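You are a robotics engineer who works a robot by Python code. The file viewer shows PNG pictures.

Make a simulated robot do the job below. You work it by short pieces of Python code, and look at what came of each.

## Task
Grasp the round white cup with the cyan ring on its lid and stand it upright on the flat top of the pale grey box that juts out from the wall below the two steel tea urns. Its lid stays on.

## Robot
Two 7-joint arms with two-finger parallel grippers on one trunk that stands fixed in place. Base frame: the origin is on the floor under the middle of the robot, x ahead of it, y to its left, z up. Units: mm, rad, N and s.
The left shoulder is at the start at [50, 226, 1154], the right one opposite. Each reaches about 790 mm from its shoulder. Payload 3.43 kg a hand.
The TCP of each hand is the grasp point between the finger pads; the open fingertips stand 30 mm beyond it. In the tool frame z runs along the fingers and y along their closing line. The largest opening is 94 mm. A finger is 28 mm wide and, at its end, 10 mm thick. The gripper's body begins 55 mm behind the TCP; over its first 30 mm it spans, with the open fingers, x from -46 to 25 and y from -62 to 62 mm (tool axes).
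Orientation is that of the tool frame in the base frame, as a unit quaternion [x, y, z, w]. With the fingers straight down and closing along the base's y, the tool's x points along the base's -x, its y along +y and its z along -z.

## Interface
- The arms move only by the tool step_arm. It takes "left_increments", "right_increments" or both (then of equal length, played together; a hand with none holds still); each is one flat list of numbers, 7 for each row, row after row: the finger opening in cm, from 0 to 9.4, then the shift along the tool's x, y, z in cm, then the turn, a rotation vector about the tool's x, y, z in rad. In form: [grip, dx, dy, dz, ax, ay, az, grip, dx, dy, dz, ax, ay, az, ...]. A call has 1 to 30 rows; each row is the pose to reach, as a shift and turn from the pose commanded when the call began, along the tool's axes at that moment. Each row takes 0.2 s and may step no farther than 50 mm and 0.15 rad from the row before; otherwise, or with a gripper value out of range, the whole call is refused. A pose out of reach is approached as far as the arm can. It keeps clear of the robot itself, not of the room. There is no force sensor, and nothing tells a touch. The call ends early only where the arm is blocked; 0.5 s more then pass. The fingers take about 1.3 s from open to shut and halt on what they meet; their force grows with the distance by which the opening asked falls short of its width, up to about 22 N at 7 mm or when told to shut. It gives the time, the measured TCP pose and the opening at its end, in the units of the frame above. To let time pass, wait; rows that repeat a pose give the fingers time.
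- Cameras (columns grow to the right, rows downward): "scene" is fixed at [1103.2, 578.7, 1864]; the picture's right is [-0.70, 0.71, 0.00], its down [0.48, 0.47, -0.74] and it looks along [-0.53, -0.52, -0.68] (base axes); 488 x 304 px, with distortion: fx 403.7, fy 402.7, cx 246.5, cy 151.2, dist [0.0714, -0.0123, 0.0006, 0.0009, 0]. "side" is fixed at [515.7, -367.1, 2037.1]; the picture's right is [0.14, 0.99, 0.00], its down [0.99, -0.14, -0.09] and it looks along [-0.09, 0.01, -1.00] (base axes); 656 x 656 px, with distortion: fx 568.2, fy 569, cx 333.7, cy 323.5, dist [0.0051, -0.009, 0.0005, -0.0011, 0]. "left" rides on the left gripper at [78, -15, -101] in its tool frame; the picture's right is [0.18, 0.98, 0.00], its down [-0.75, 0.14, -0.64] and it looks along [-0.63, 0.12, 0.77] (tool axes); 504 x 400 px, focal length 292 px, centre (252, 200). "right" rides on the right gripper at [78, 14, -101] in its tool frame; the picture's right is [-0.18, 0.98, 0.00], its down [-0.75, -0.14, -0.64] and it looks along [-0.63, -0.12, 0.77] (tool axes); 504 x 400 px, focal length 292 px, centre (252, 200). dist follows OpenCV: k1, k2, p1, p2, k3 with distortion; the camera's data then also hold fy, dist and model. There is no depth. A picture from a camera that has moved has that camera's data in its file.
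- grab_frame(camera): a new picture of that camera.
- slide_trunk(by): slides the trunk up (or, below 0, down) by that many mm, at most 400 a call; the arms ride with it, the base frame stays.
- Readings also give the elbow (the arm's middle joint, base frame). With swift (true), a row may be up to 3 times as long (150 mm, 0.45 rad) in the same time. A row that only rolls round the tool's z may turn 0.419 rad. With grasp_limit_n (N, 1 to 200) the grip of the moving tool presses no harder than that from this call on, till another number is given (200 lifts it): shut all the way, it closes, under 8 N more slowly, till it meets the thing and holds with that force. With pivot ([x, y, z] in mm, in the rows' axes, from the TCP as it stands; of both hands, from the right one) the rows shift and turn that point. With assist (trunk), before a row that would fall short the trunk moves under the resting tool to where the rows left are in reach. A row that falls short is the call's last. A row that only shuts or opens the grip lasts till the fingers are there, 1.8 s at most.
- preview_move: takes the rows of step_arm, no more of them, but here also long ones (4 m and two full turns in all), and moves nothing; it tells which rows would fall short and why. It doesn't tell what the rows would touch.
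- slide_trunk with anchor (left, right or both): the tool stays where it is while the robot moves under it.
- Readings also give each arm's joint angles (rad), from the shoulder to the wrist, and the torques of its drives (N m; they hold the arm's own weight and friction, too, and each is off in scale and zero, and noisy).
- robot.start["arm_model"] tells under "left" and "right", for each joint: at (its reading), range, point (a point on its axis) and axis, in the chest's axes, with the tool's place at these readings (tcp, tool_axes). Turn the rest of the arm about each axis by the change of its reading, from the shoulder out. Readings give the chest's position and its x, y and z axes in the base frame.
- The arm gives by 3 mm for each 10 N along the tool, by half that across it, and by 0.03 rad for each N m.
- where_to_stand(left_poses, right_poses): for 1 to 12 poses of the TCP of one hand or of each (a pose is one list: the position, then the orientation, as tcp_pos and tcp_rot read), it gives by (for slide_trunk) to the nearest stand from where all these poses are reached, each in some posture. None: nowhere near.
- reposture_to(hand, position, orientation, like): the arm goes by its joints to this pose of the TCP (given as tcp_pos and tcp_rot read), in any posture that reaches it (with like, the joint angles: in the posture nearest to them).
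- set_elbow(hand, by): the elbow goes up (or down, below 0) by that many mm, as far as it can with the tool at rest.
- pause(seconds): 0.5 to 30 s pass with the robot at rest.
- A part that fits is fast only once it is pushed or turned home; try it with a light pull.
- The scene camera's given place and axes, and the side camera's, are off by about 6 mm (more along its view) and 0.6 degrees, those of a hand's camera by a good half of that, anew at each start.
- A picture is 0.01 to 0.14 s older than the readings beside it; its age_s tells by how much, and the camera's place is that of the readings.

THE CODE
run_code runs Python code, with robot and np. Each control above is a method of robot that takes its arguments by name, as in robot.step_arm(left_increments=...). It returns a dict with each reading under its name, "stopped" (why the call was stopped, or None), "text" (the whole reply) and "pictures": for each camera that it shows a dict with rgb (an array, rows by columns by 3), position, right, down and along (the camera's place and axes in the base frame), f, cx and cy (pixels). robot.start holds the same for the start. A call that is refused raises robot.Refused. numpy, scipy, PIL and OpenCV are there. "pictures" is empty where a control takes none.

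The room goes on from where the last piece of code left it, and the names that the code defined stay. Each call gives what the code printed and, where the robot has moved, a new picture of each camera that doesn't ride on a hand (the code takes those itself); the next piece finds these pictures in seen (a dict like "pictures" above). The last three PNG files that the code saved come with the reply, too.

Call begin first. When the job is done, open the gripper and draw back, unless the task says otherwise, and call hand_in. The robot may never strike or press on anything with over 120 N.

Request:
begin()

```text
The code runs in /workdir/runs/start0.
time_s: 0.0
left_tcp_pos: [492.4, 338.7, 1027.5]
left_tcp_rot: [0.0, 1.0, 0.0, 0.0]
left_finger_gap: 94.4
left_joint angles: [1.7, 0.993, -1.55, 1.517, 1.635, -1.703, 0.531]
left_joint torques: [12.41, -2.58, 5.94, -1.39, -0.04, 0.12, 0.02]
left_elbow: [231.1, 468.3, 1178.5]
right_tcp_pos: [326.2, -342.9, 1008.0]
right_tcp_rot: [0.0, 1.0, 0.001, 0.0]
right_finger_gap: 93.8
right_joint angles: [-0.15, 2.363, -0.087, 2.217, 2.142, -0.939, 0.48]
right_joint torques: [7.85, 5.39, 5.2, -2.62, 0.03, -0.14, -0.05]
right_elbow: [102.8, -440.4, 1361.5]
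trunk travel left (down, up): [-181.0, 86.0]
chest position: [-0.1, -0.8, 1154.2]
chest axes: [[1.0, 0.0, 0.0], [0.0, 1.0, 0.0], [0.0, 0.0, 1.0]]
at 0 s; pictures: scene, side
```

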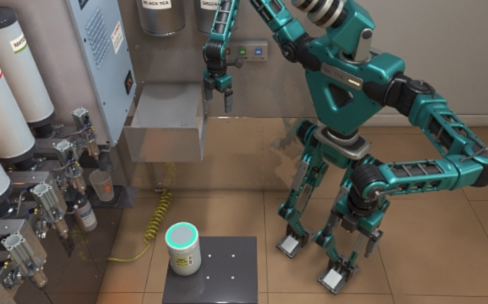

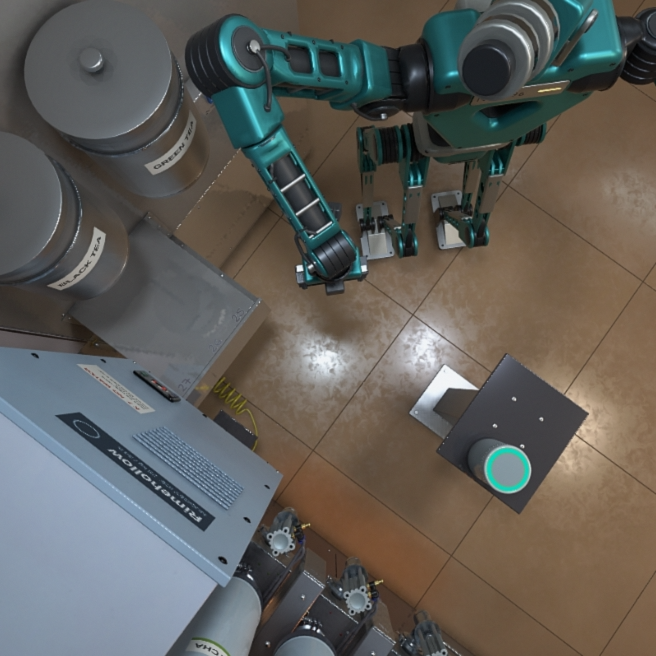

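```python
import numpy as np, cv2, json
from PIL import Image
print(robot.start.keys())
print(robot.start['arm_model'])
print(robot.start['text'])
pics={}
for c in ['scene','side','left','right']:
    r=robot.grab_frame(camera=c)
    p=r['pictures'][c]
    pics[c]=p
    print(c,{k:v for k,v in p.items() if k!='rgb'})
def save(p,name,s=2,box=None):
    im=Image.fromarray(p['rgb'] if isinstance(p,dict) else p)
    if box: im=im.crop(box)
    im=im.resize((int(im.width*s),int(im.height*s)),Image.LANCZOS)
    im.save(name)
save(pics['scene'],'scene.png',3)
save(pics['left'],'left.png',2)
save(pics['right'],'right.png',2)
```

```text
dict_keys(['stopped', 'text', 'time_s', 'left_tcp_pos', 'left_tcp_rot', 'left_finger_gap', 'left_joint angles', 'left_joint torques', 'left_elbow', 'right_tcp_pos', 'right_tcp_rot', 'right_finger_gap', 'right_joint angles', 'right_joint torques', 'right_elbow', 'trunk travel left (down, up)', 'chest position', 'chest axes', 'pictures', 'arm_model'])
{'left': {'at': [1.69943, 0.99222, -1.54985, 1.51704, 1.63468, -1.70292, 0.53093], 'range': [[-1.15192, 2.96706], [-0.40143, 2.56563], [-2.56563, 2.56563], [0.03491, 2.51327], [-2.86234, 2.86234], [-2.00713, 2.00713], [-3.00197, 3.00197]], 'point': [[50.0, 161.2, 0.0], [50.0, 225.6, 0.0], [99.4, 301.9, 6.4], [231.3, 469.0, 23.9], [321.7, 439.2, 37.5], [492.7, 339.1, 63.9], [492.7, 339.1, 8.9]], 'axis': [[0.0, -1.0, 0.0], [-0.1283, 0.0, 0.9917], [-0.5423, -0.8373, -0.0702], [0.1457, -0.0115, -0.9893], [-0.8554, 0.5009, -0.1318], [-0.5053, -0.8629, 0.0001], [0.0, 0.0001, 1.0]], 'slides': [False, False, False, False, False, False, False], 'tcp': [492.7, 339.1, -126.1], 'tool_axes': [[-1.0, -0.0013, 0.0], [-0.0013, 1.0, -0.0001], [0.0, -0.0001, -1.0]]}, 'right': {'at': [-0.15062, 2.36318, -0.08762, 2.21587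, 2.14222, -0.93811, 0.47979], 'range': [[-1.15192, 2.96706], [-0.40143, 2.56563], [-2.56563, 2.56563], [0.03491, 2.51327], [-2.86234, 2.86234], [-2.00713, 2.00713], [-3.00197, 3.00197]], 'point': [[50.0, -161.2, 0.0], [50.0, -225.6, 0.0], [59.7, -289.6, 64.2], [102.0, -440.2, 209.7], [182.7, -417.1, 162.8], [325.7, -342.7, 44.6], [325.7, -342.7, -10.4]], 'axis': [[0.0, -1.0, 0.0], [-0.9887, 0.0, 0.15], [0.1068, -0.7022, 0.704], [0.1914, 0.7093, 0.6784], [0.7154, 0.3724, -0.5912], [0.4617, -0.887, 0.0], [0.0001, 0.0001, -1.0]], 'slides': [False, False, False, False, False, False, False], 'tcp': [325.8, -342.6, -145.4], 'tool_axes': [[-1.0, -0.0001, -0.0001], [-0.0001, 1.0, 0.0001], [0.0001, 0.0001, -1.0]]}}
time_s: 0.0
left_tcp_pos: [492.4, 338.7, 1027.5]
left_tcp_rot: [0.0, 1.0, 0.0, 0.0]
left_finger_gap: 94.4
left_joint angles: [1.7, 0.993, -1.55, 1.517, 1.635, -1.703, 0.531]
left_joint torques: [12.41, -2.58, 5.94, -1.39, -0.04, 0.12, 0.02]
left_elbow: [231.1, 468.3, 1178.5]
right_tcp_pos: [326.2, -342.9, 1008.0]
right_tcp_rot: [0.0, 1.0, 0.001, 0.0]
right_finger_gap: 93.8
right_joint angles: [-0.15, 2.363, -0.087, 2.217, 2.142, -0.939, 0.48]
right_joint torques: [7.85, 5.39, 5.2, -2.62, 0.03, -0.14, -0.05]
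right_elbow: [102.8, -440.4, 1361.5]
trunk travel left (down, up): [-181.0, 86.0]
chest position: [-0.1, -0.8, 1154.2]
chest axes: [[1.0, 0.0, 0.0], [0.0, 1.0, 0.0], [0.0, 0.0, 1.0]]
scene {'position': array([1103.2,  578.7, 1864. ]), 'right': array([-0.7012,  0.713 ,  0.    ]), 'down': array([ 0.4816,  0.4735, -0.7375]), 'along': array([-0.5258, -0.5171, -0.6754]), 'f': 403.7, 'cx': 246.5, 'cy': 151.2, 'fy': 402.7, 'dist': array([ 0.0714, -0.0123,  0.0006,  0.0009,  0.    ]), 'model': 'radial', 'age_s': 0.107}
side {'position': array([ 515.7, -367.1, 2037.1]), 'right': array([0.1444, 0.9895, 0.    ]), 'down': array([ 0.9853, -0.1438, -0.0922]), 'along': array([-0.0912,  0.0133, -0.9957]), 'f': 568.2, 'cx': 333.7, 'cy': 323.5, 'fy': 569.0, 'dist': array([ 0.0051, -0.009 ,  0.0005, -0.0011,  0.    ]), 'model': 'radial', 'age_s': 0.088}
left {'position': array([ 416.3,  324.6, 1127.2]), 'right': array([-1.849e-01,  9.828e-01,  8.000e-04]), 'down': array([0.7529, 0.1413, 0.6428]), 'along': array([ 0.6316,  0.1195, -0.766 ]), 'f': 292.3, 'cx': 252.0, 'cy': 200.0, 'age_s': 0.048}
right {'position': array([ 248.1, -328.6, 1109.8]), 'right': array([0.1845, 0.9828, 0.0018]), 'down': array([ 0.753 , -0.1425,  0.6423]), 'along': array([ 0.6315, -0.1171, -0.7664]), 'f': 292.3, 'cx': 252.0, 'cy': 200.0, 'age_s': 0.039}
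at 0 s; pictures: scene.png, left.png, right.png
```

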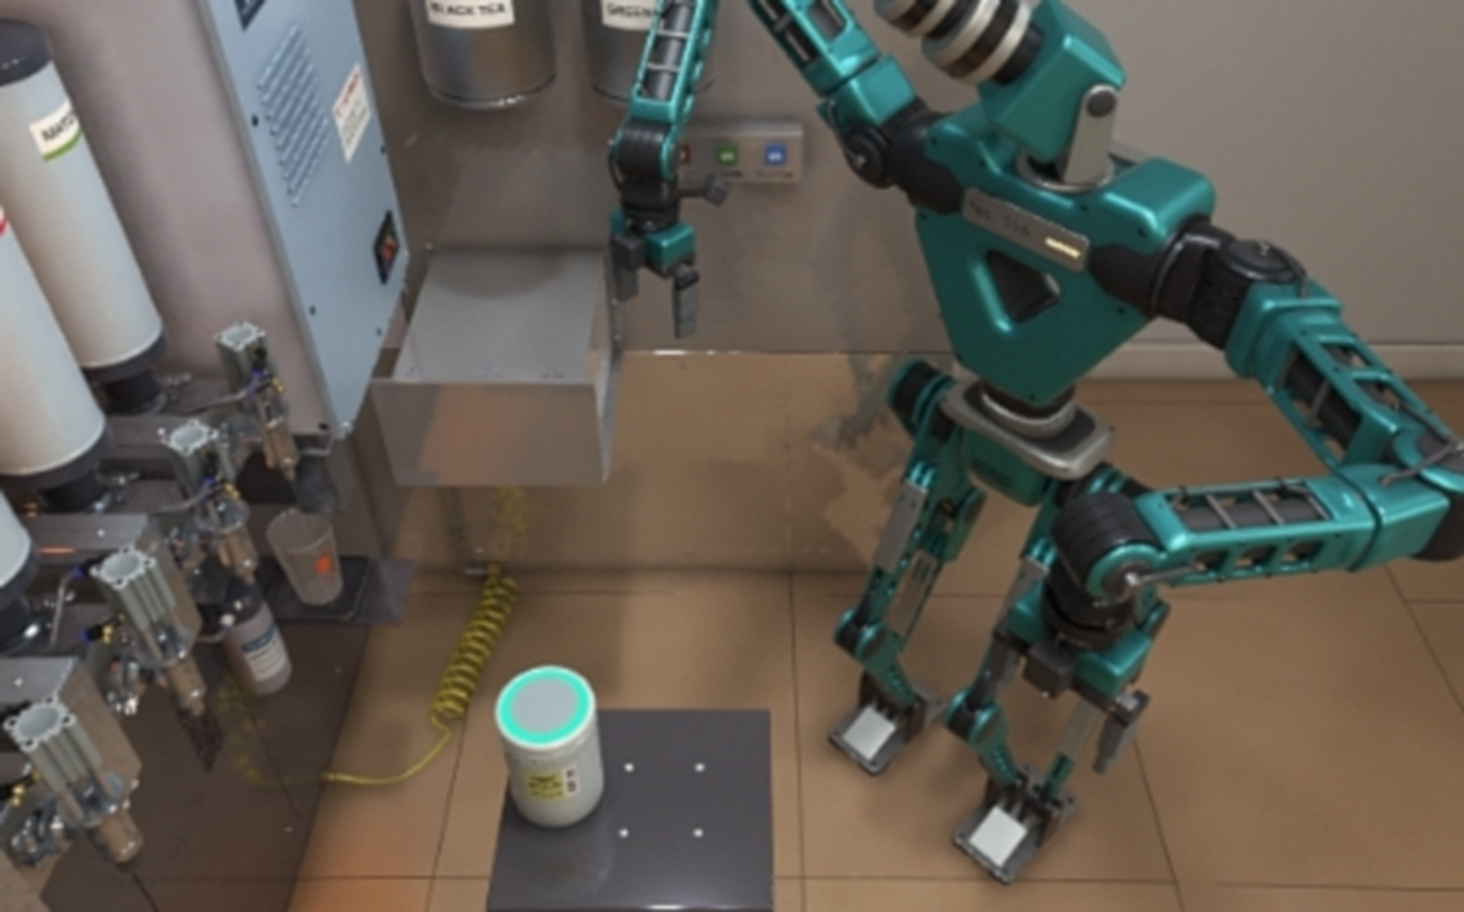

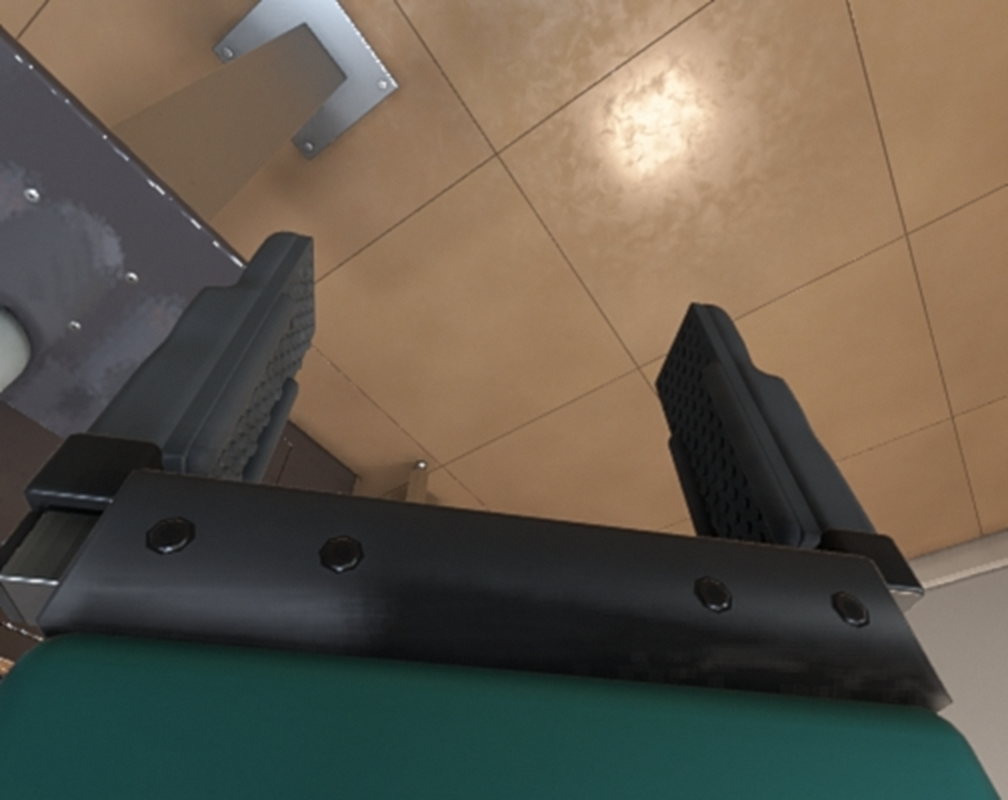

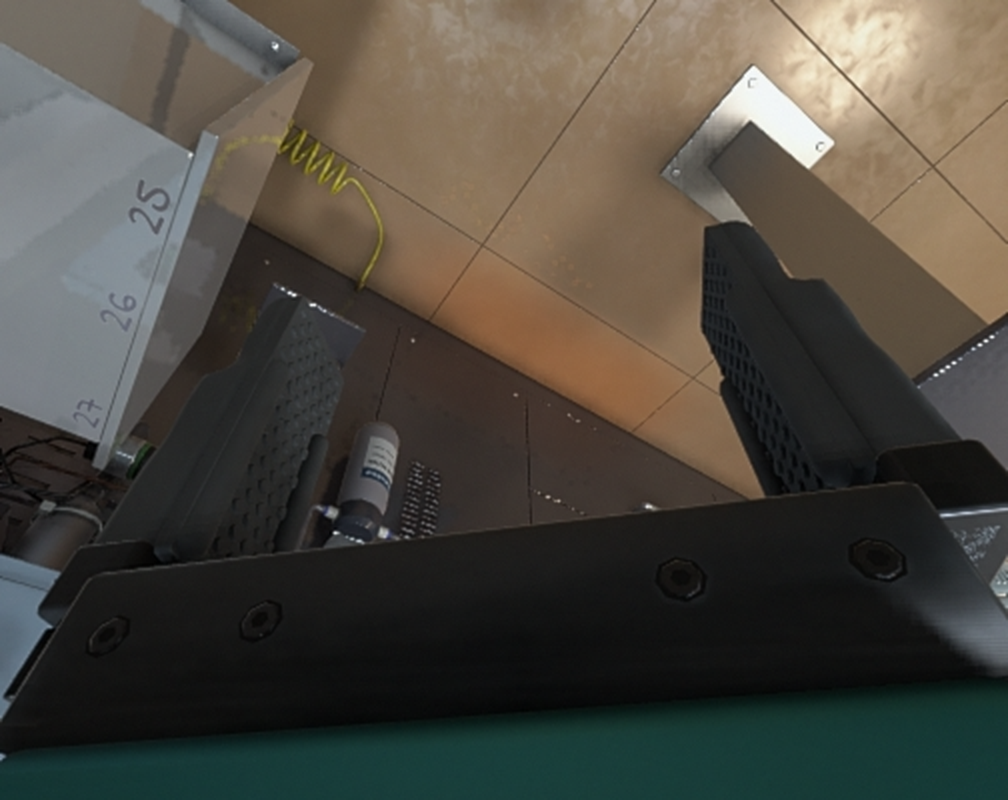

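```python
save(pics['side'],'a.png',5,(410,330,610,530))
save(pics['side'],'b.png',4,(40,180,300,440))
save(pics['scene'],'c.png',8,(145,200,275,304))
```

```text
at 0 s; pictures: a.png, b.png, c.png
```

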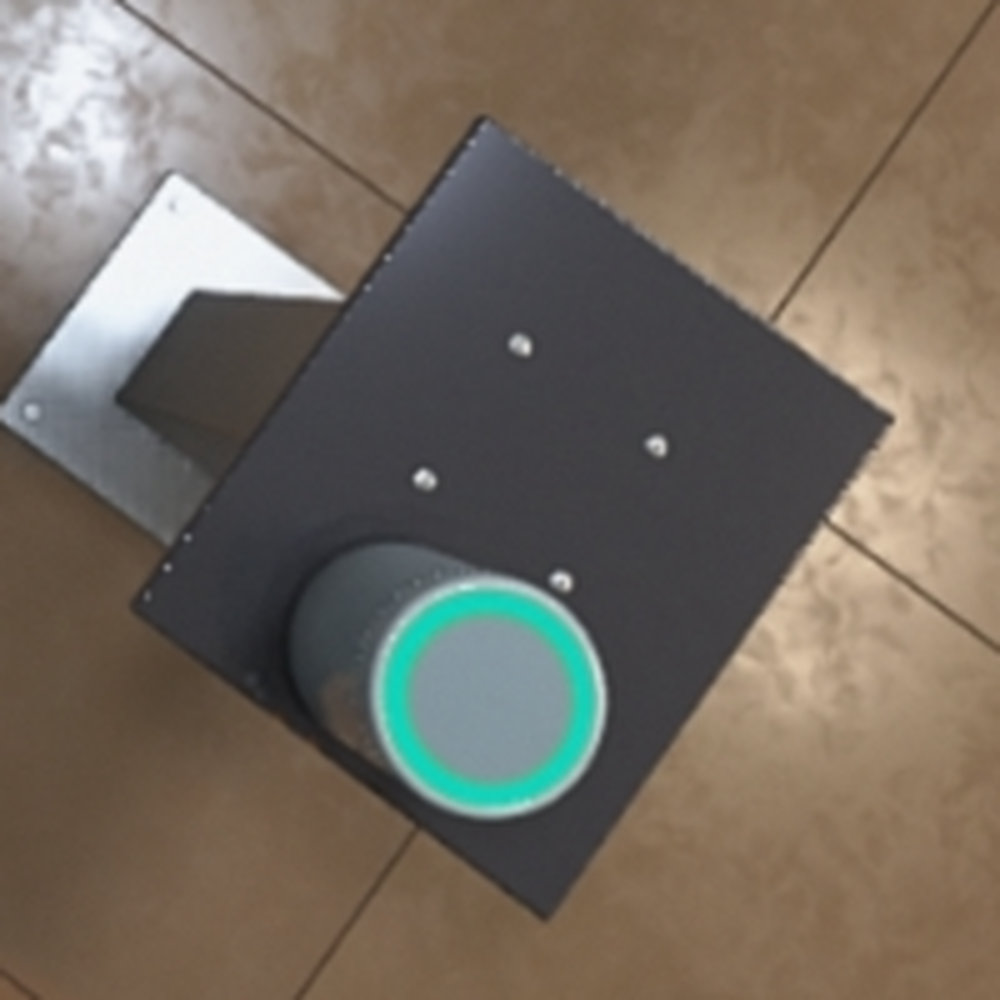

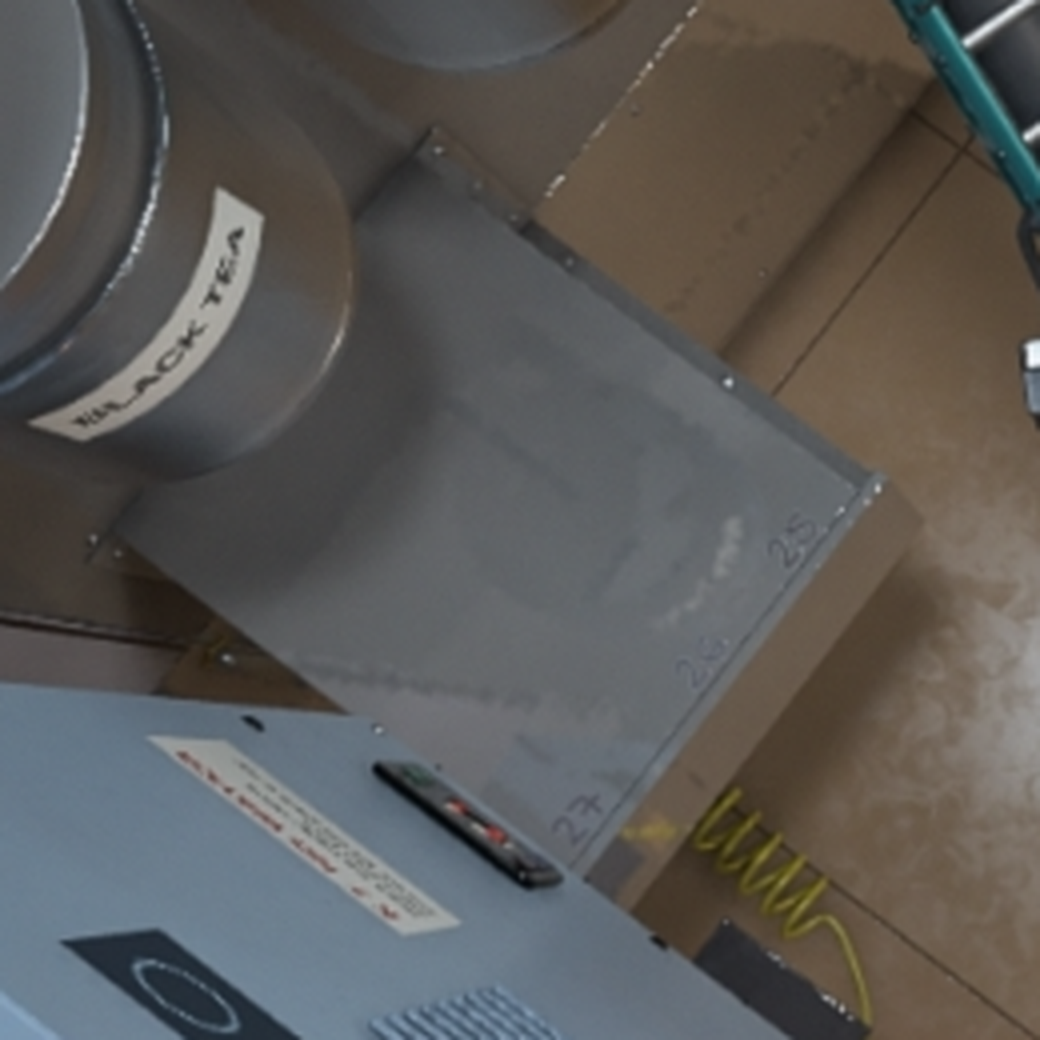

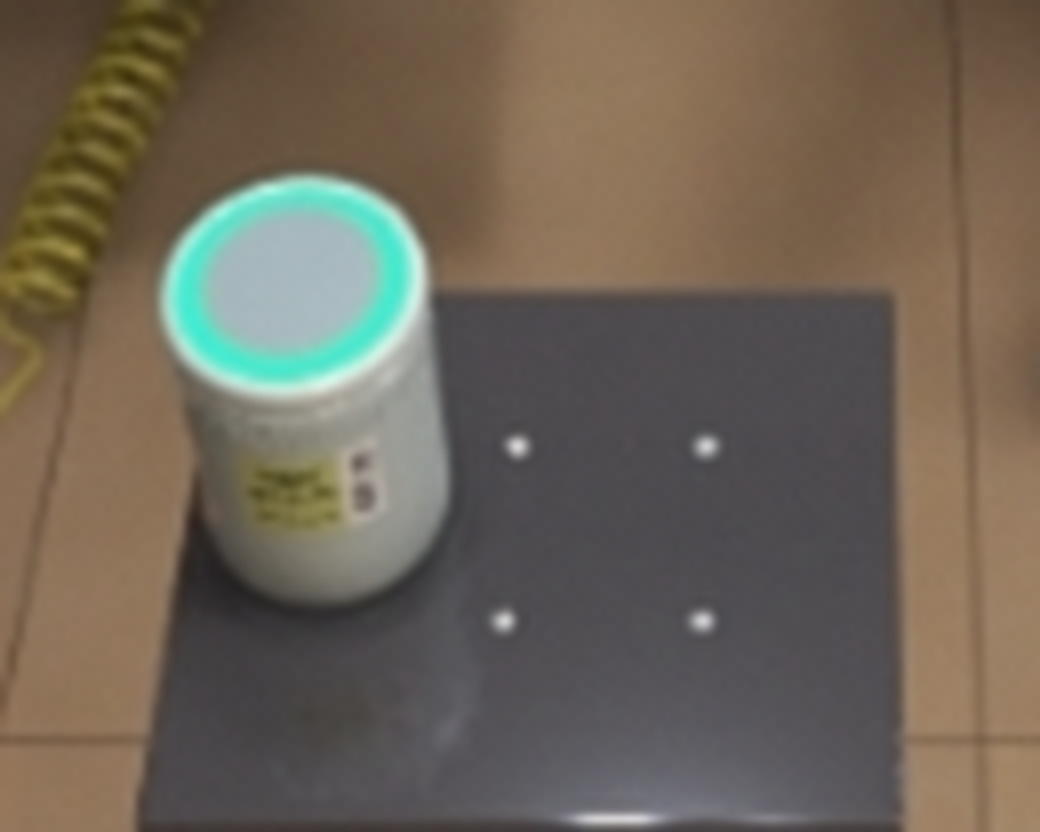

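```python
def ray(p,u,v):
    fx=p['f']; fy=p.get('fy',fx)
    K=np.array([[fx,0,p['cx']],[0,fy,p['cy']],[0,0,1.]])
    d=np.array(p.get('dist',np.zeros(5)),float)
    x,y=cv2.undistortPoints(np.array([[[u,v]]],float),K,d)[0,0]
    r=x*np.array(p['right'])+y*np.array(p['down'])+np.array(p['along'])
    return np.array(p['position'],float),r/np.linalg.norm(r)
def proj(p,X):
    X=np.atleast_2d(X).astype(float)-p['position']
    c=np.stack([X@p['right'],X@p['down'],X@p['along']],1)
    fx=p['f']; fy=p.get('fy',fx)
    K=np.array([[fx,0,p['cx']],[0,fy,p['cy']],[0,0,1.]])
    d=np.array(p.get('dist',np.zeros(5)),float)
    return cv2.projectPoints(c,np.zeros(3),np.zeros(3),K,d)[0][:,0]
def tri(*rays):
    A=np.zeros((3,3));b=np.zeros(3)
    for o,d in rays:
        M=np.eye(3)-np.outer(d,d);A+=M;b+=M@o
    X=np.linalg.solve(A,b)
    return X.round(1),[round(float(np.linalg.norm(np.cross(X-o,d))),1) for o,d in rays]
def onz(p,u,v,z):
    o,d=ray(p,u,v);return o+d*(z-o[2])/d[2]
S=pics['scene'];D=pics['side']
sa=lambda u,v:(410+u/5-.5,330+v/5-.5)
sb=lambda u,v:(40+u/4-.5,180+v/4-.5)
sc=lambda u,v:(145+u/8-.5,200+v/8-.5)
s3=lambda u,v:(u/3-.5,v/3-.5)
print('lid',tri(ray(D,*sa(489,697)),ray(S,*sc(294,283))))
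for a,c in [((520,345),(706,446)),((656,446),(702,620)),((425,479),(517,446)),((561,580),(503,620))]:
    print('screw',tri(ray(D,*sa(*a)),ray(S,*sc(*c))))
print('corner',tri(ray(D,*sa(484,116)),ray(S,*sc(893,293))))
print('corner',tri(ray(D,*sa(894,418)),ray(S,*sc(903,820))))
print('corner',tri(ray(D,*sa(547,920)),ray(S,*sc(138,820))))
print('box front R',tri(ray(D,*sb(880,478)),ray(S,*s3(600,380)),ray(pics['right'],210/2,133/2)))
print('box back R',tri(ray(D,*sb(420,160)),ray(S,*s3(605,252))))
print('box back L',tri(ray(D,*sb(112,530)),ray(S,*s3(433,252))))
print('box front L',tri(ray(S,*s3(374,380)),ray(pics['right'],100/2,468/2)))
save(pics['scene'],'c.png',8,(110,50,230,175))
save(pics['right'],'a.png',4,(0,0,250,300))
save(pics['side'],'b.png',2)
```

```text
lid (array([740.4, -50.8, 892.9]), [5.8, 5.8])
screw (array([618.7,  31.6, 742.9]), [6.5, 6.5])
screw (array([672.1,  84.8, 741.9]), [6.4, 6.4])
screw (array([671.4, -21.7, 743.9]), [6.1, 6.1])
screw (array([724.8,  31.2, 742.7]), [5.7, 5.7])
corner (array([513.9,  34.1, 742.6]), [7.3, 7.3])
corner (array([675.7, 193.8, 741.4]), [6.2, 6.2])
corner (array([869.1,  -2.2, 745.9]), [5.4, 5.4])
box front R (array([ 309.5, -496.5,  791.2]), [16.8, 13.6, 4.2])
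box back R (array([ 103. , -724.1,  806.1]), [13.3, 13.3])
box back L (array([ 287.4, -915.4,  805.6]), [8.3, 8.3])
box front L (array([ 520.5, -706. ,  794.6]), [5.0, 5.0])
at 0 s; pictures: c.png, a.png, b.png
```

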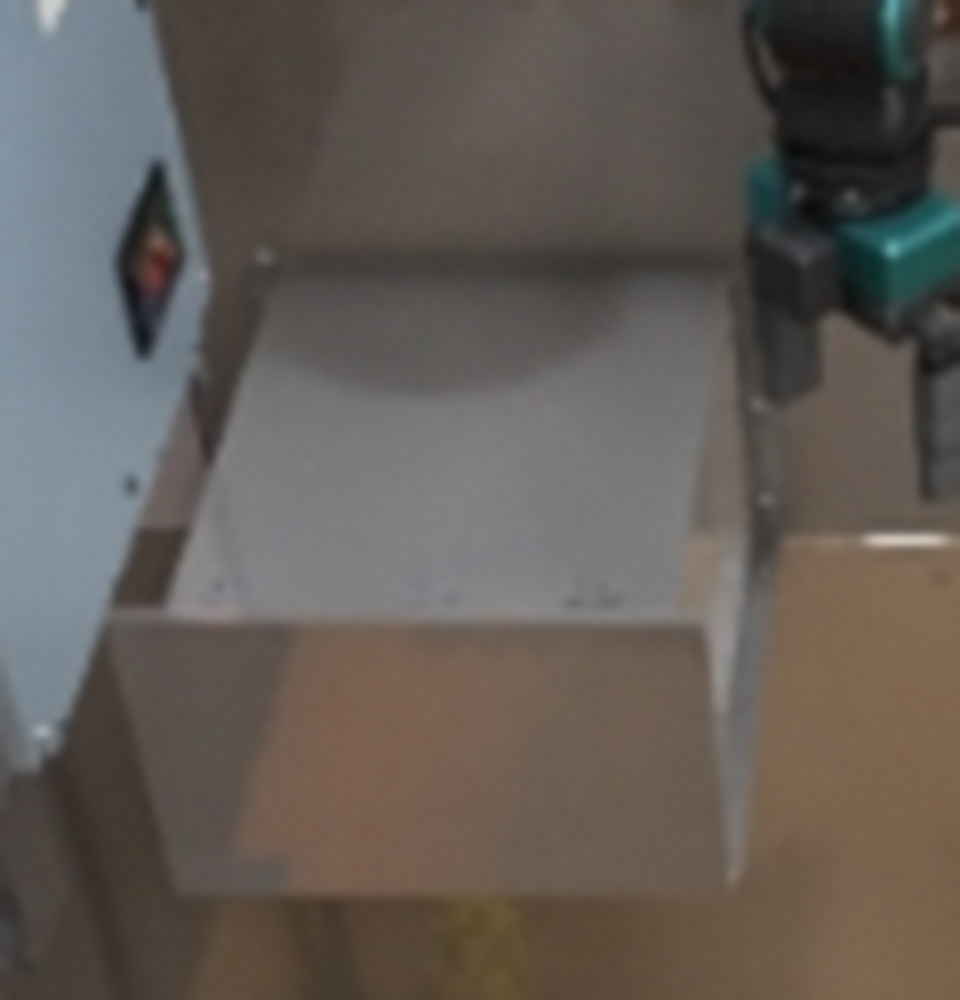

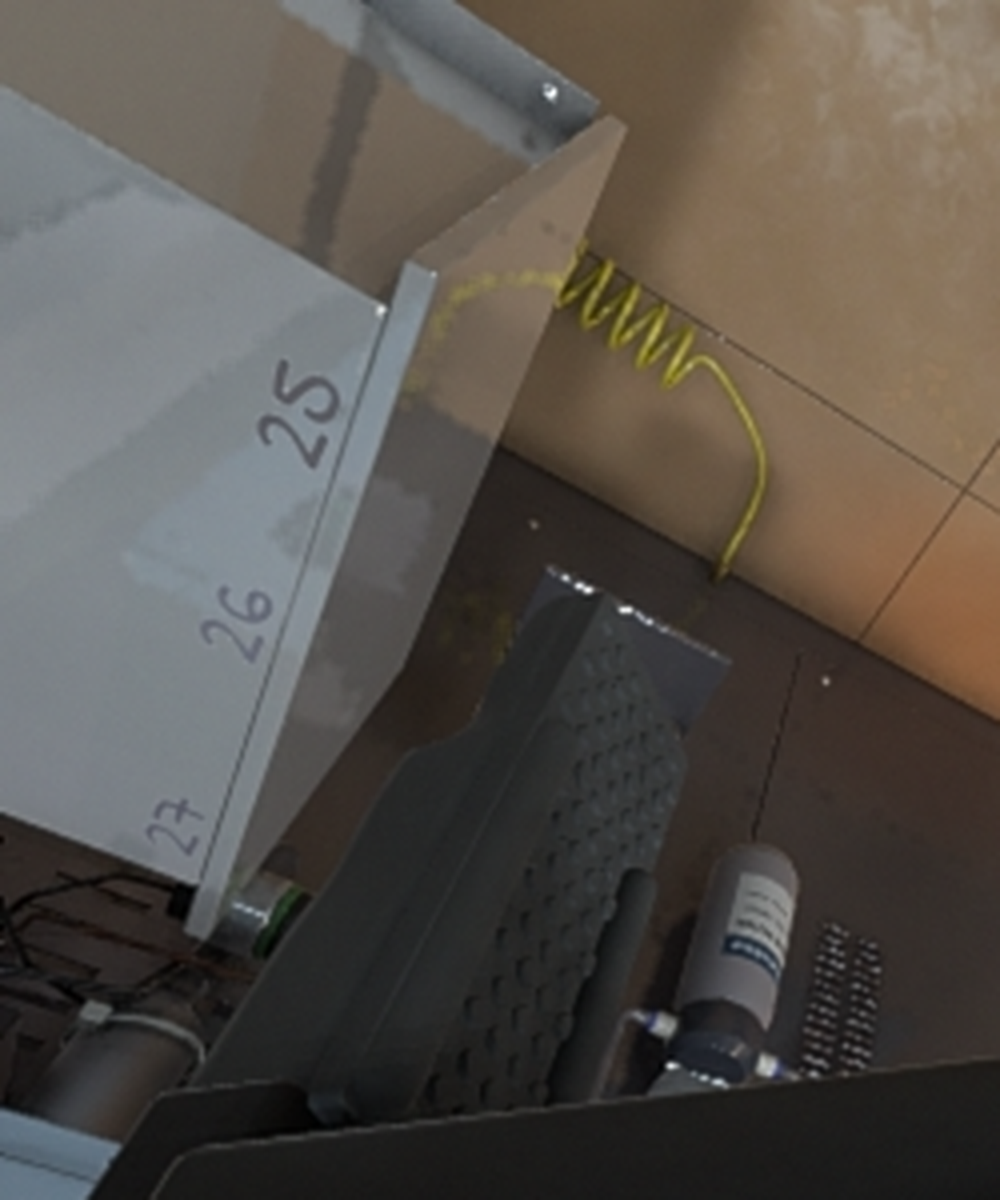

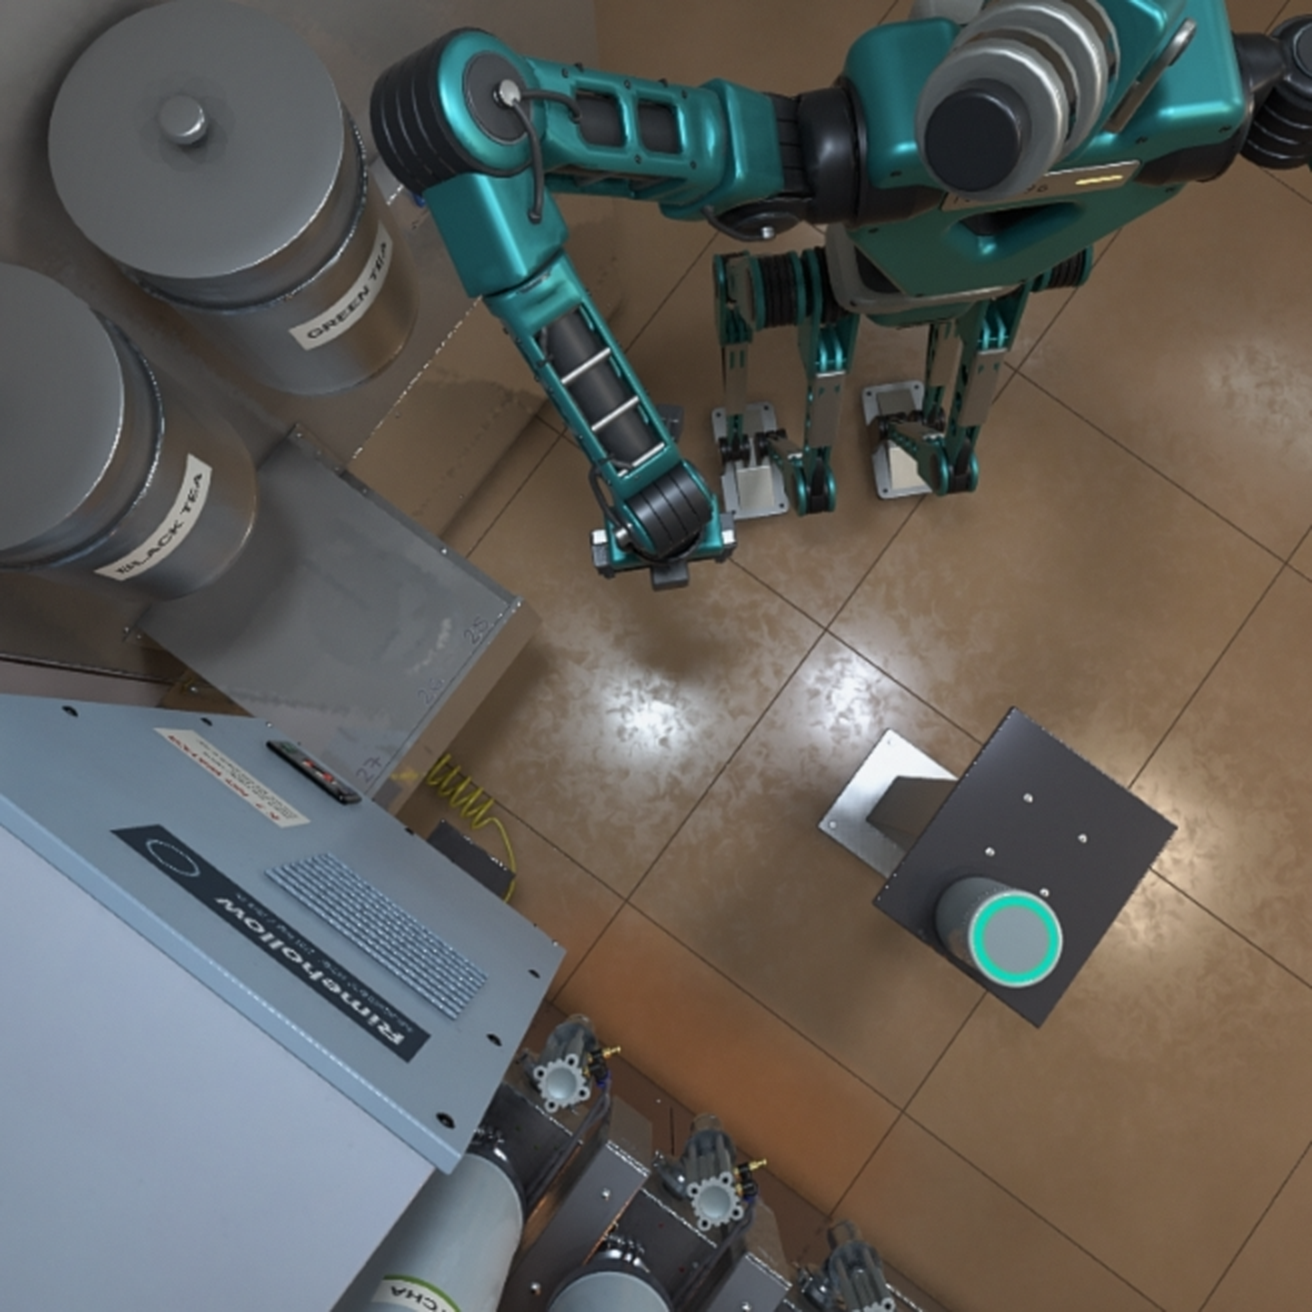

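```python
from scipy.spatial.transform import Rotation as Ro
from scipy.optimize import least_squares
AM=robot.start['arm_model']
def fk(q,hand='right',chest=(0,0,1154.2)):
    m=AM[hand];R=np.eye(3);t=np.zeros(3);pts=[]
    for i in range(7):
        p=np.array(m['point'][i]);a=np.array(m['axis'][i]);a=a/np.linalg.norm(a)
        pts.append(R@p+t+chest)
        Ri=Ro.from_rotvec(a*(q[i]-m['at'][i])).as_matrix()
        t=R@(p-Ri@p)+t;R=R@Ri
    return R@np.array(m['tcp'])+t+chest,R@np.array(m['tool_axes']).T,np.array(pts)
def ik(P,R,q0,hand='right',chest=(0,0,1154.2),elbow=None,w=0.01):
    rg=np.array(AM[hand]['range'])
    def f(q):
        p,r,pts=fk(q,hand,chest)
        e=[p-P,300*Ro.from_matrix(r@R.T).as_rotvec(),(q-q0)*0.5]
        if elbow is not None: e.append(w*(pts[3]-elbow))
        return np.concatenate(e)
    s=least_squares(f,np.clip(q0,rg[:,0]+1e-3,rg[:,1]-1e-3),bounds=(rg[:,0],rg[:,1]))
    return s.x,np.linalg.norm(s.fun[:6])
# urn labels
print('black label BR',tri(ray(D,*sb(263,217)),ray(S,*s3(513,22))))
print('black label BL',tri(ray(D,*sb(85,440)),ray(S,*s3(428,25))))
print('green label BL',tri(ray(D,307/2,349/2),ray(S,*s3(604,27))))
print('cab screw',tri(ray(D,*sb(660,942)),ray(S,*s3(384,340))))
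print('cab switch',tri(ray(D,*sb(470,820)),ray(S,*s3(387,248))))
print('cab lower corner',tri(ray(D,566/2,950/2),ray(S,*s3(335,440))))
print('cab screw2',tri(ray(D,534/2,974/2),ray(S,*s3(312,311))))
print('cab screw3',tri(ray(D,493/2,1040/2),ray(S,*s3(255,121))))
for z in (1000,1050,1100): print(z,onz(D,330/2,393/2,z),onz(D,416/2,300/2,z),onz(D,175/2,598/2,z),onz(D,256/2,500/2,z),onz(S,*s3(485,108),z))
# lid outline
for c,p in (('side',D),('scene',S)):
    hsv=cv2.cvtColor(p['rgb'],cv2.COLOR_RGB2HSV)
    print(c,p['rgb'].shape)
for a in [(371,697),(607,697),(489,575),(489,819)]:
    print(onz(D,*sa(*a),893))
```

```text
black label BR (array([ 261.2, -654.7, 1242.4]), [9.3, 9.3])
black label BL (array([ 332.8, -727.9, 1238.6]), [7.2, 7.2])
green label BL (array([ 180.8, -579.1, 1233.9]), [9.7, 9.7])
cab screw (array([ 545.1, -619. ,  928.6]), [9.6, 9.6])
cab switch (array([ 478.6, -680. , 1007.3]), [6.9, 6.9])
cab lower corner (array([ 685.9, -489.1,  929.5]), [1.6, 1.6])
cab screw2 (array([ 670.5, -495.8, 1100.1]), [6.1, 6.1])
cab screw3 (array([ 669.4, -495.7, 1317.9]), [5.4, 5.4])
1000 [ 139.43459422 -630.83628386 1000.        ] [  61.89855499 -540.16111192 1000.        ] [ 310.63481603 -794.16782564 1000.        ] [ 230.45910088 -710.50834803 1000.        ] [ 144.7566131  -910.42573239 1000.        ]
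1050 [ 157.57486062 -618.1211993  1050.        ] [  83.77693918 -531.8176006  1050.        ] [ 320.52128715 -773.57830556 1050.        ] [ 244.21095216 -693.95216502 1050.        ] [ 200.22208688 -824.24947473 1050.        ]
1100 [ 175.71512703 -605.40611475 1100.        ] [ 105.65532338 -523.47408927 1100.        ] [ 330.40775827 -752.98878547 1100.        ] [ 257.96280343 -677.39598201 1100.        ] [ 255.68756066 -738.07321706 1100.        ]
side (656, 656, 3)
scene (304, 488, 3)
[ 738.62404264 -100.07526635  893.        ]
[752.09088357  -7.73728734 893.        ]
[698.68035904 -45.74278964 893.        ]
[791.66405674 -62.00925812 893.        ]
at 0 s; pictures: none, as the robot has not moved
```

```python
np.set_printoptions(precision=3,suppress=True,linewidth=160)
def Rh(head,pitch=0,up=True):
    h=np.radians(head);p=np.radians(pitch)
    z=np.array([np.cos(h)*np.cos(p),np.sin(h)*np.cos(p),-np.sin(p)])
    x=np.array([np.cos(h)*np.sin(p),np.sin(h)*np.sin(p),np.cos(p)])*(1 if up else -1)
    return np.stack([x,np.cross(z,x),z],1)
rng=np.random.default_rng(0)
rg=np.array(AM['right']['range'])
def sols(P,R,cz,n=25):
    out=[]
    for i in range(n):
        q0=rng.uniform(rg[:,0],rg[:,1])
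        q,e=ik(np.array(P,float),R,q0,chest=np.array([0,0,cz]))
        if e<1: out.append(q)
    out.sort(key=lambda q:q[2])
    for q in out: print(q,fk(q,chest=np.array([0,0,cz]))[2][3].round())
print('grasp');sols([740,-51,830],Rh(15,10),1054)
print('place');sols([337,-647,885],Rh(-65,10),1054)
for pitch in (0,10,20):
    print(robot.where_to_stand(right_poses=[[740,-51,830]+list(Ro.from_matrix(Rh(15,pitch)).as_quat()),[337,-647,885]+list(Ro.from_matrix(Rh(-65,pitch)).as_quat())])['text'])
```

```text
grasp
[ 1.58   0.002 -2.566  0.876 -0.21  -0.588 -0.44 ] [ 354. -215. 1040.]
[ 1.323  0.189 -1.831  0.876  2.762  0.488  2.084] [ 342. -264.  975.]
[ 1.303  0.193 -1.784  0.876 -0.387 -0.481 -1.098] [ 340. -265.  970.]
[ 0.903  0.074 -0.782  0.876 -0.311 -0.311 -2.183] [ 298. -234.  877.]
[ 0.897  0.068 -0.763  0.876 -0.303 -0.309 -2.211] [ 297. -232.  876.]
[ 0.881  0.05  -0.709  0.876  2.862  0.301  0.85 ] [ 294. -228.  872.]
[ 0.88   0.05  -0.708  0.876  2.862  0.301  0.849] [ 294. -228.  872.]
[ 0.789 -0.119 -0.289  0.876 -0.016 -0.27  -3.002] [ 277. -184.  855.]
[ 0.776 -0.329  0.173  0.876 -2.862  0.301 -0.645] [ 266. -131.  862.]
[ 0.776 -0.33   0.173  0.876 -2.862  0.301 -0.646] [ 266. -131.  862.]
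[ 0.776 -0.33   0.174  0.876 -2.862  0.301 -0.646] [ 266. -130.  862.]
[ 0.796 -0.401  0.342  0.876  0.343 -0.325  2.26 ] [ 265. -113.  870.]
[ 0.796 -0.401  0.342  0.876 -2.797  0.324 -0.882] [ 265. -113.  870.]
place
[ 2.451  2.146 -2.566  2.013  2.858  1.234  1.493] [ -36. -487.  923.]
[ 2.433  2.131 -2.562  2.012  2.862  1.239  1.512] [ -36. -489.  928.]
[ 2.433  2.131 -2.562  2.013  2.862  1.239  1.512] [ -36. -489.  928.]
[ 2.433  2.131 -2.562  2.013  2.862  1.239  1.512] [ -36. -489.  928.]
[ 1.329  1.785 -1.854  2.013 -0.111 -1.341 -1.106] [   4. -527. 1059.]
[-0.867  2.566 -0.627  2.012  0.303 -1.212  0.115] [ 250. -401. 1202.]
[-0.865  2.564 -0.627  2.012  0.303 -1.213  0.113] [ 249. -401. 1203.]
[-0.02   0.28   0.773  2.012  2.769  0.914  0.515] [  59. -323.  766.]
[-0.012  0.272  0.778  2.012  2.77   0.91   0.502] [  61. -321.  765.]
[0.276 0.035 0.983 2.012 2.862 0.785 0.019] [ 143. -253.  765.]
[ 0.803 -0.176  1.411  2.013  0.017 -0.702  2.291] [ 270. -192.  846.]
[ 1.038 -0.19   1.61   2.013  0.15  -0.723  1.926] [ 310. -188.  900.]
[ 1.318 -0.146  1.844  2.012 -2.862  0.785 -1.627] [ 342. -200.  973.]
[ 1.318 -0.146  1.844  2.012 -2.862  0.785 -1.628] [ 342. -200.  973.]
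[ 1.318 -0.146  1.845  2.012 -2.862  0.785 -1.628] [ 342. -201.  973.]
[ 1.39  -0.124  1.904  2.012 -2.836  0.807 -1.731] [ 348. -207.  993.]
[ 2.967  1.183  2.459  2.013  0.056 -1.354 -0.654] [  83. -512. 1153.]
[ 2.438  0.762  2.564  2.013  0.239 -1.275 -0.122] [ 200. -443. 1205.]
by: -100.0
by: -100.0
by: -100.0
at 0 s; pictures: scene, side
```

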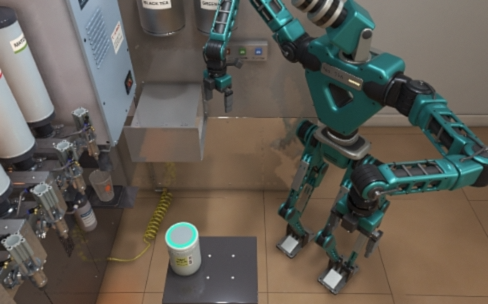

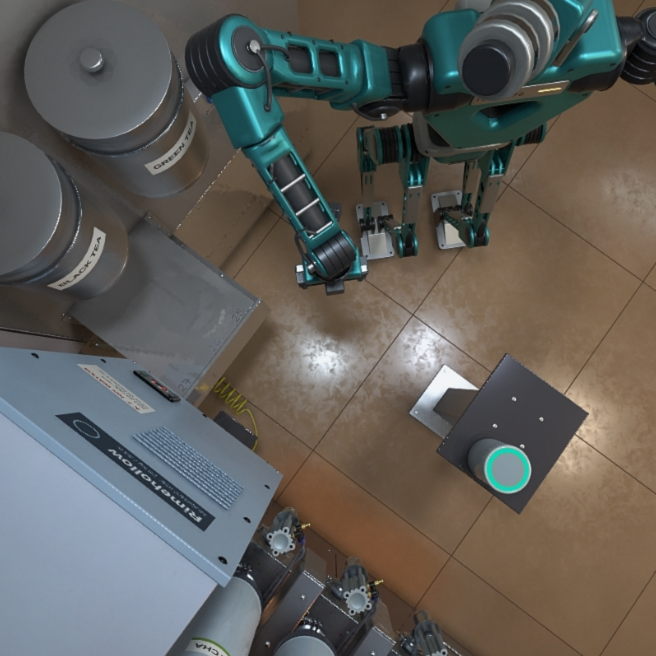

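```python
st=dict(robot.start)
def upd(r):
    global st
    for k,v in r.items():
        if k not in('pictures','text'): st[k]=v
    return r
def pose(h='right'):
    return np.array(st[h+'_tcp_pos'],float),Ro.from_quat(st[h+'_tcp_rot']).as_matrix()
def show(h='right'):
    p,R=pose(h)
    print('t',st['time_s'],'tcp',p,'head %.1f pitch %.1f roll %.1f'%(np.degrees(np.arctan2(R[1,2],R[0,2])),np.degrees(-np.arcsin(R[2,2])),np.degrees(np.arcsin(R[2,1]))),'gap',st[h+'_finger_gap'],'elbow',st[h+'_elbow'],'q',st[h+'_joint angles'],'chest',st['chest position'],'stopped',st['stopped'])
GRIP=9.4
def rows_to(P,R=None,grip=None,step=25,astep=0.08,h='right',ease=True,n=None):
    p0,R0=pose(h)
    if R is None: R=R0
    d=R0.T@(np.array(P,float)-p0);rv=Ro.from_matrix(R0.T@R).as_rotvec()
    if n is None: n=int(max(1,np.ceil(max(np.linalg.norm(d)/step,np.linalg.norm(rv)/astep)*(1.5 if ease else 1))))
    n=min(n,30)
    rows=[]
    for i in range(1,n+1):
        s=i/n
        if ease: s=s*s*(3-2*s)
        rows+= [GRIP if grip is None else grip]+list(d*s/10)+list(rv*s)
    return [float(x) for x in rows]
def move(P,R=None,h='right',**k):
    extra={a:k.pop(a) for a in list(k) if a in('grasp_limit_n','assist')}
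    r=upd(robot.step_arm(**{h+'_increments':rows_to(P,R,h=h,**k)},**extra))
    show(h);return r
def grab(c='right',name=None,s=2):
    p=robot.grab_frame(camera=c)['pictures'][c]
    if name: save(p,name,s)
    return p
r=robot.preview_move(right_increments=rows_to([380,-300,1008]));print(r['text'])
r=move([360,-315,1008]);print(r['text'])
```

```text
every row is in reach
t 1.1 tcp [ 360.1 -313.4 1007.5] head 134.9 pitch 89.8 roll 0.1 gap 93.8 elbow [142.4, -446.5, 1346.8] q [-0.349, 2.335, 0.162, 2.126, 2.11, -1.005, 0.599] chest [-0.1, -0.8, 1154.1] stopped None
time_s: 1.1
left_tcp_pos: [492.4, 338.7, 1027.4]
left_tcp_rot: [0.0, 1.0, 0.0, 0.0]
left_finger_gap: 94.4
left_joint angles: [1.7, 0.993, -1.55, 1.517, 1.635, -1.703, 0.531]
left_joint torques: [12.8, -2.39, 5.86, -1.9, -0.04, 0.1, 0.01]
left_elbow: [233.1, 468.2, 1180.6]
right_tcp_pos: [360.1, -313.4, 1007.5]
right_tcp_rot: [0.001, 1.0, 0.001, -0.001]
right_finger_gap: 93.8
right_joint angles: [-0.349, 2.335, 0.162, 2.126, 2.11, -1.005, 0.599]
right_joint torques: [10.03, 4.73, 5.4, -2.31, -0.09, -0.01, -0.07]
right_elbow: [142.4, -446.5, 1346.8]
right joints allow a turn about the tool's z of: [2.443, -3.665]
trunk travel left (down, up): [-181.0, 86.0]
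chest position: [-0.1, -0.8, 1154.1]
chest axes: [[1.0, 0.0, 0.0], [0.0, 1.0, 0.0], [0.0, 0.0, 1.0]]
at 1 s; pictures: scene, side
```

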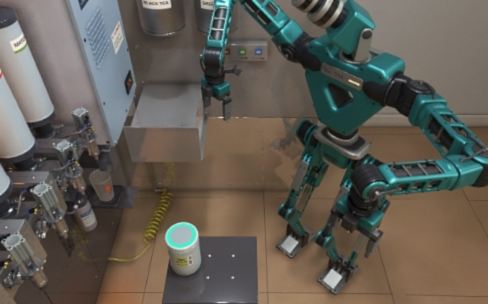

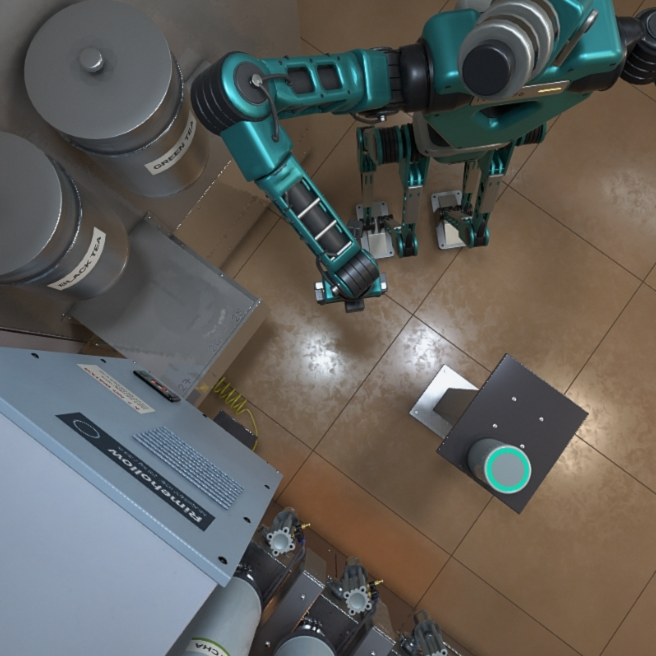

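```python
views=[]
move([410,-280,1008])
move([410,-330,1008],Rh(-75,90,up=False)@np.eye(3) if False else Ro.from_euler('z',-80,degrees=True).as_matrix()@pose()[1])
views.append(grab('right','a.png'))
```

```text
t 2.3 tcp [ 410.5 -280.9 1009. ] head 180.0 pitch 89.9 roll 0.0 gap 93.8 elbow [190.4, -433.7, 1322.1] q [-0.621, 2.347, 0.476, 1.955, 2.077, -1.11, 0.682] chest [-0.0, -0.9, 1153.8] stopped None
t 8.0 tcp [ 407.9 -330.2 1007.2] head 68.6 pitch 89.6 roll 0.2 gap 93.8 elbow [169.0, -449.6, 1322.8] q [-0.518, 2.299, 0.3, 1.92, 2.103, -1.086, 1.911] chest [-0.2, -0.9, 1154.7] stopped None
at 8 s; pictures: scene, side, a.png
```

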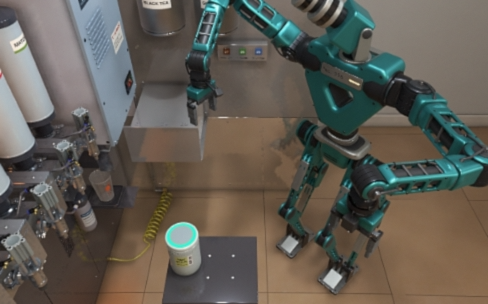

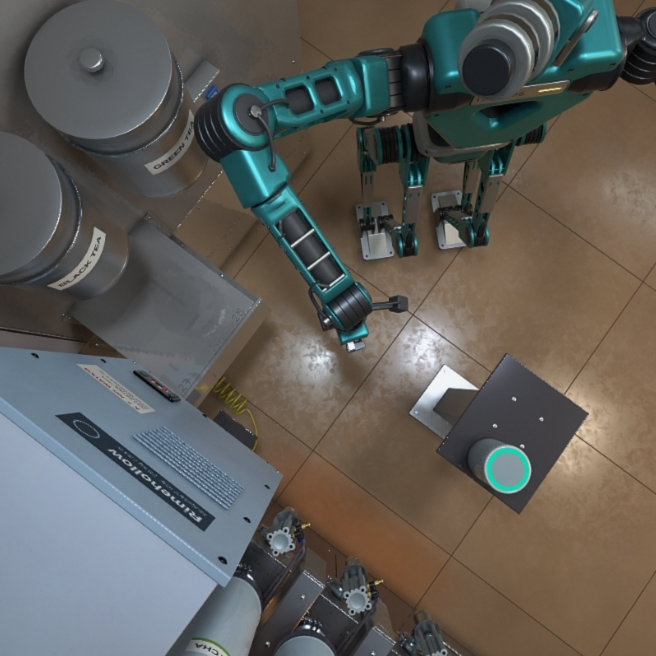

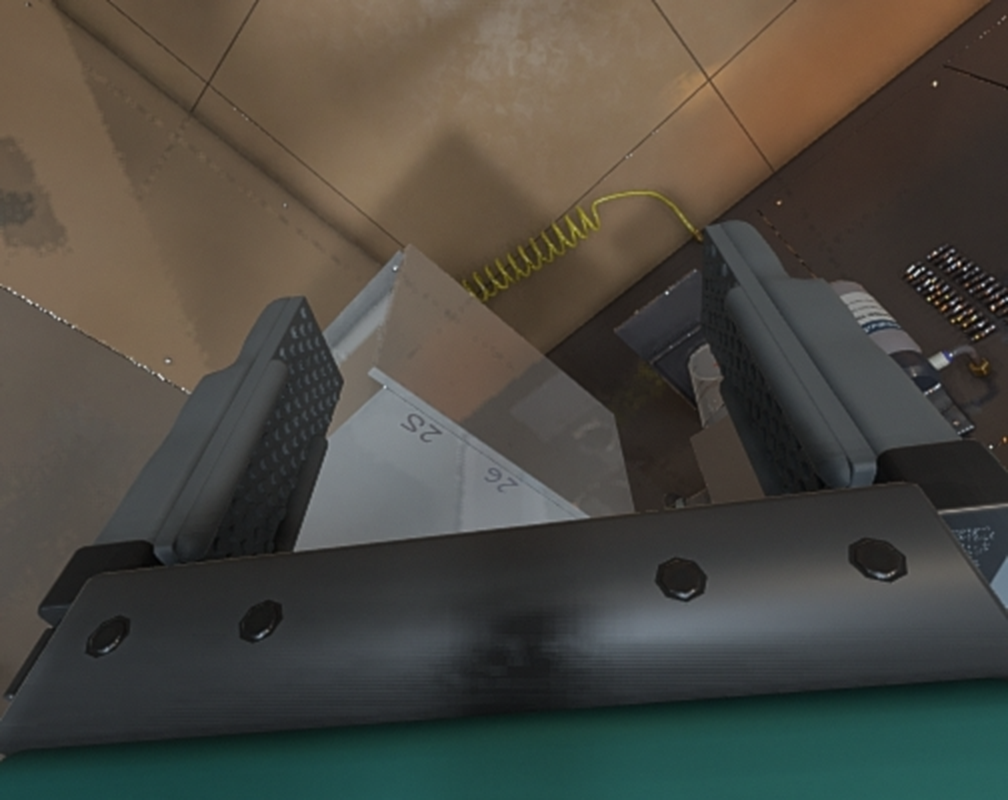

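```python
save(views[0],'a.png',8,(165,165,290,270))
save(pics['right'],'b.png',8,(30,50,130,180))
print(views[0]['position'])
qc=np.array(st['right_joint angles'])
for P,hd in (([520,-110,950],15),([560,-120,1000],15),([560,-200,1000],0)):
    print(P);sols(P,Rh(hd,20),1154,15)
```

```text
[ 409.1 -252.8 1108. ]
[520, -110, 950]
[ 1.533  0.741 -2.034  2.086 -0.095 -1.06  -1.29 ] [ 286. -418. 1136.]
[ 0.696  0.726 -1.061  2.086 -0.065 -1.007 -2.029] [ 211. -414.  977.]
[ 0.105 -0.115 -0.174  2.086  0.046 -0.995  3.002] [ 101. -187.  856.]
[ 0.079 -0.401 -0.002  2.086  0.071 -1.013  2.651] [  92. -107.  877.]
[ 0.079 -0.401 -0.002  2.086  0.071 -1.013  2.651] [  92. -107.  877.]
[ 0.079 -0.401 -0.002  2.086  0.071 -1.013  2.651] [  92. -107.  877.]
[560, -120, 1000]
[ 1.705  0.746 -2.041  2.011  0.085 -0.924 -1.344] [ 284. -419. 1177.]
[ 1.393  0.811 -1.666  2.011  0.116 -0.948 -1.639] [ 270. -432. 1113.]
[ 1.264  0.812 -1.512  2.011  0.126 -0.959 -1.751] [ 263. -432. 1088.]
[ 0.321 -0.119 -0.124  2.011  0.082 -1.133  3.002] [ 164. -187.  874.]
[ 0.312 -0.401  0.064  2.011  0.04  -1.151  2.682] [ 155. -108.  894.]
[-1.152  2.566  0.736  2.013  0.036 -0.904 -0.979] [ 296. -380. 1247.]
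[560, -200, 1000]
[ 1.498  0.914 -1.795  2.052  0.107 -1.115 -1.481] [ 250. -454. 1135.]
[ 0.73   0.783 -0.867  2.052  0.047 -1.157 -2.067] [ 210. -429.  994.]
[ 0.327 -0.401  0.176  2.052 -0.117 -1.101  2.77 ] [ 159. -110.  894.]
[ 0.327 -0.401  0.176  2.052 -0.117 -1.101  2.77 ] [ 159. -110.  894.]
[-1.028  2.566  0.548  2.052  0.132 -1.044 -0.833] [ 282. -382. 1274.]
at 8 s; pictures: a.png, b.png
```

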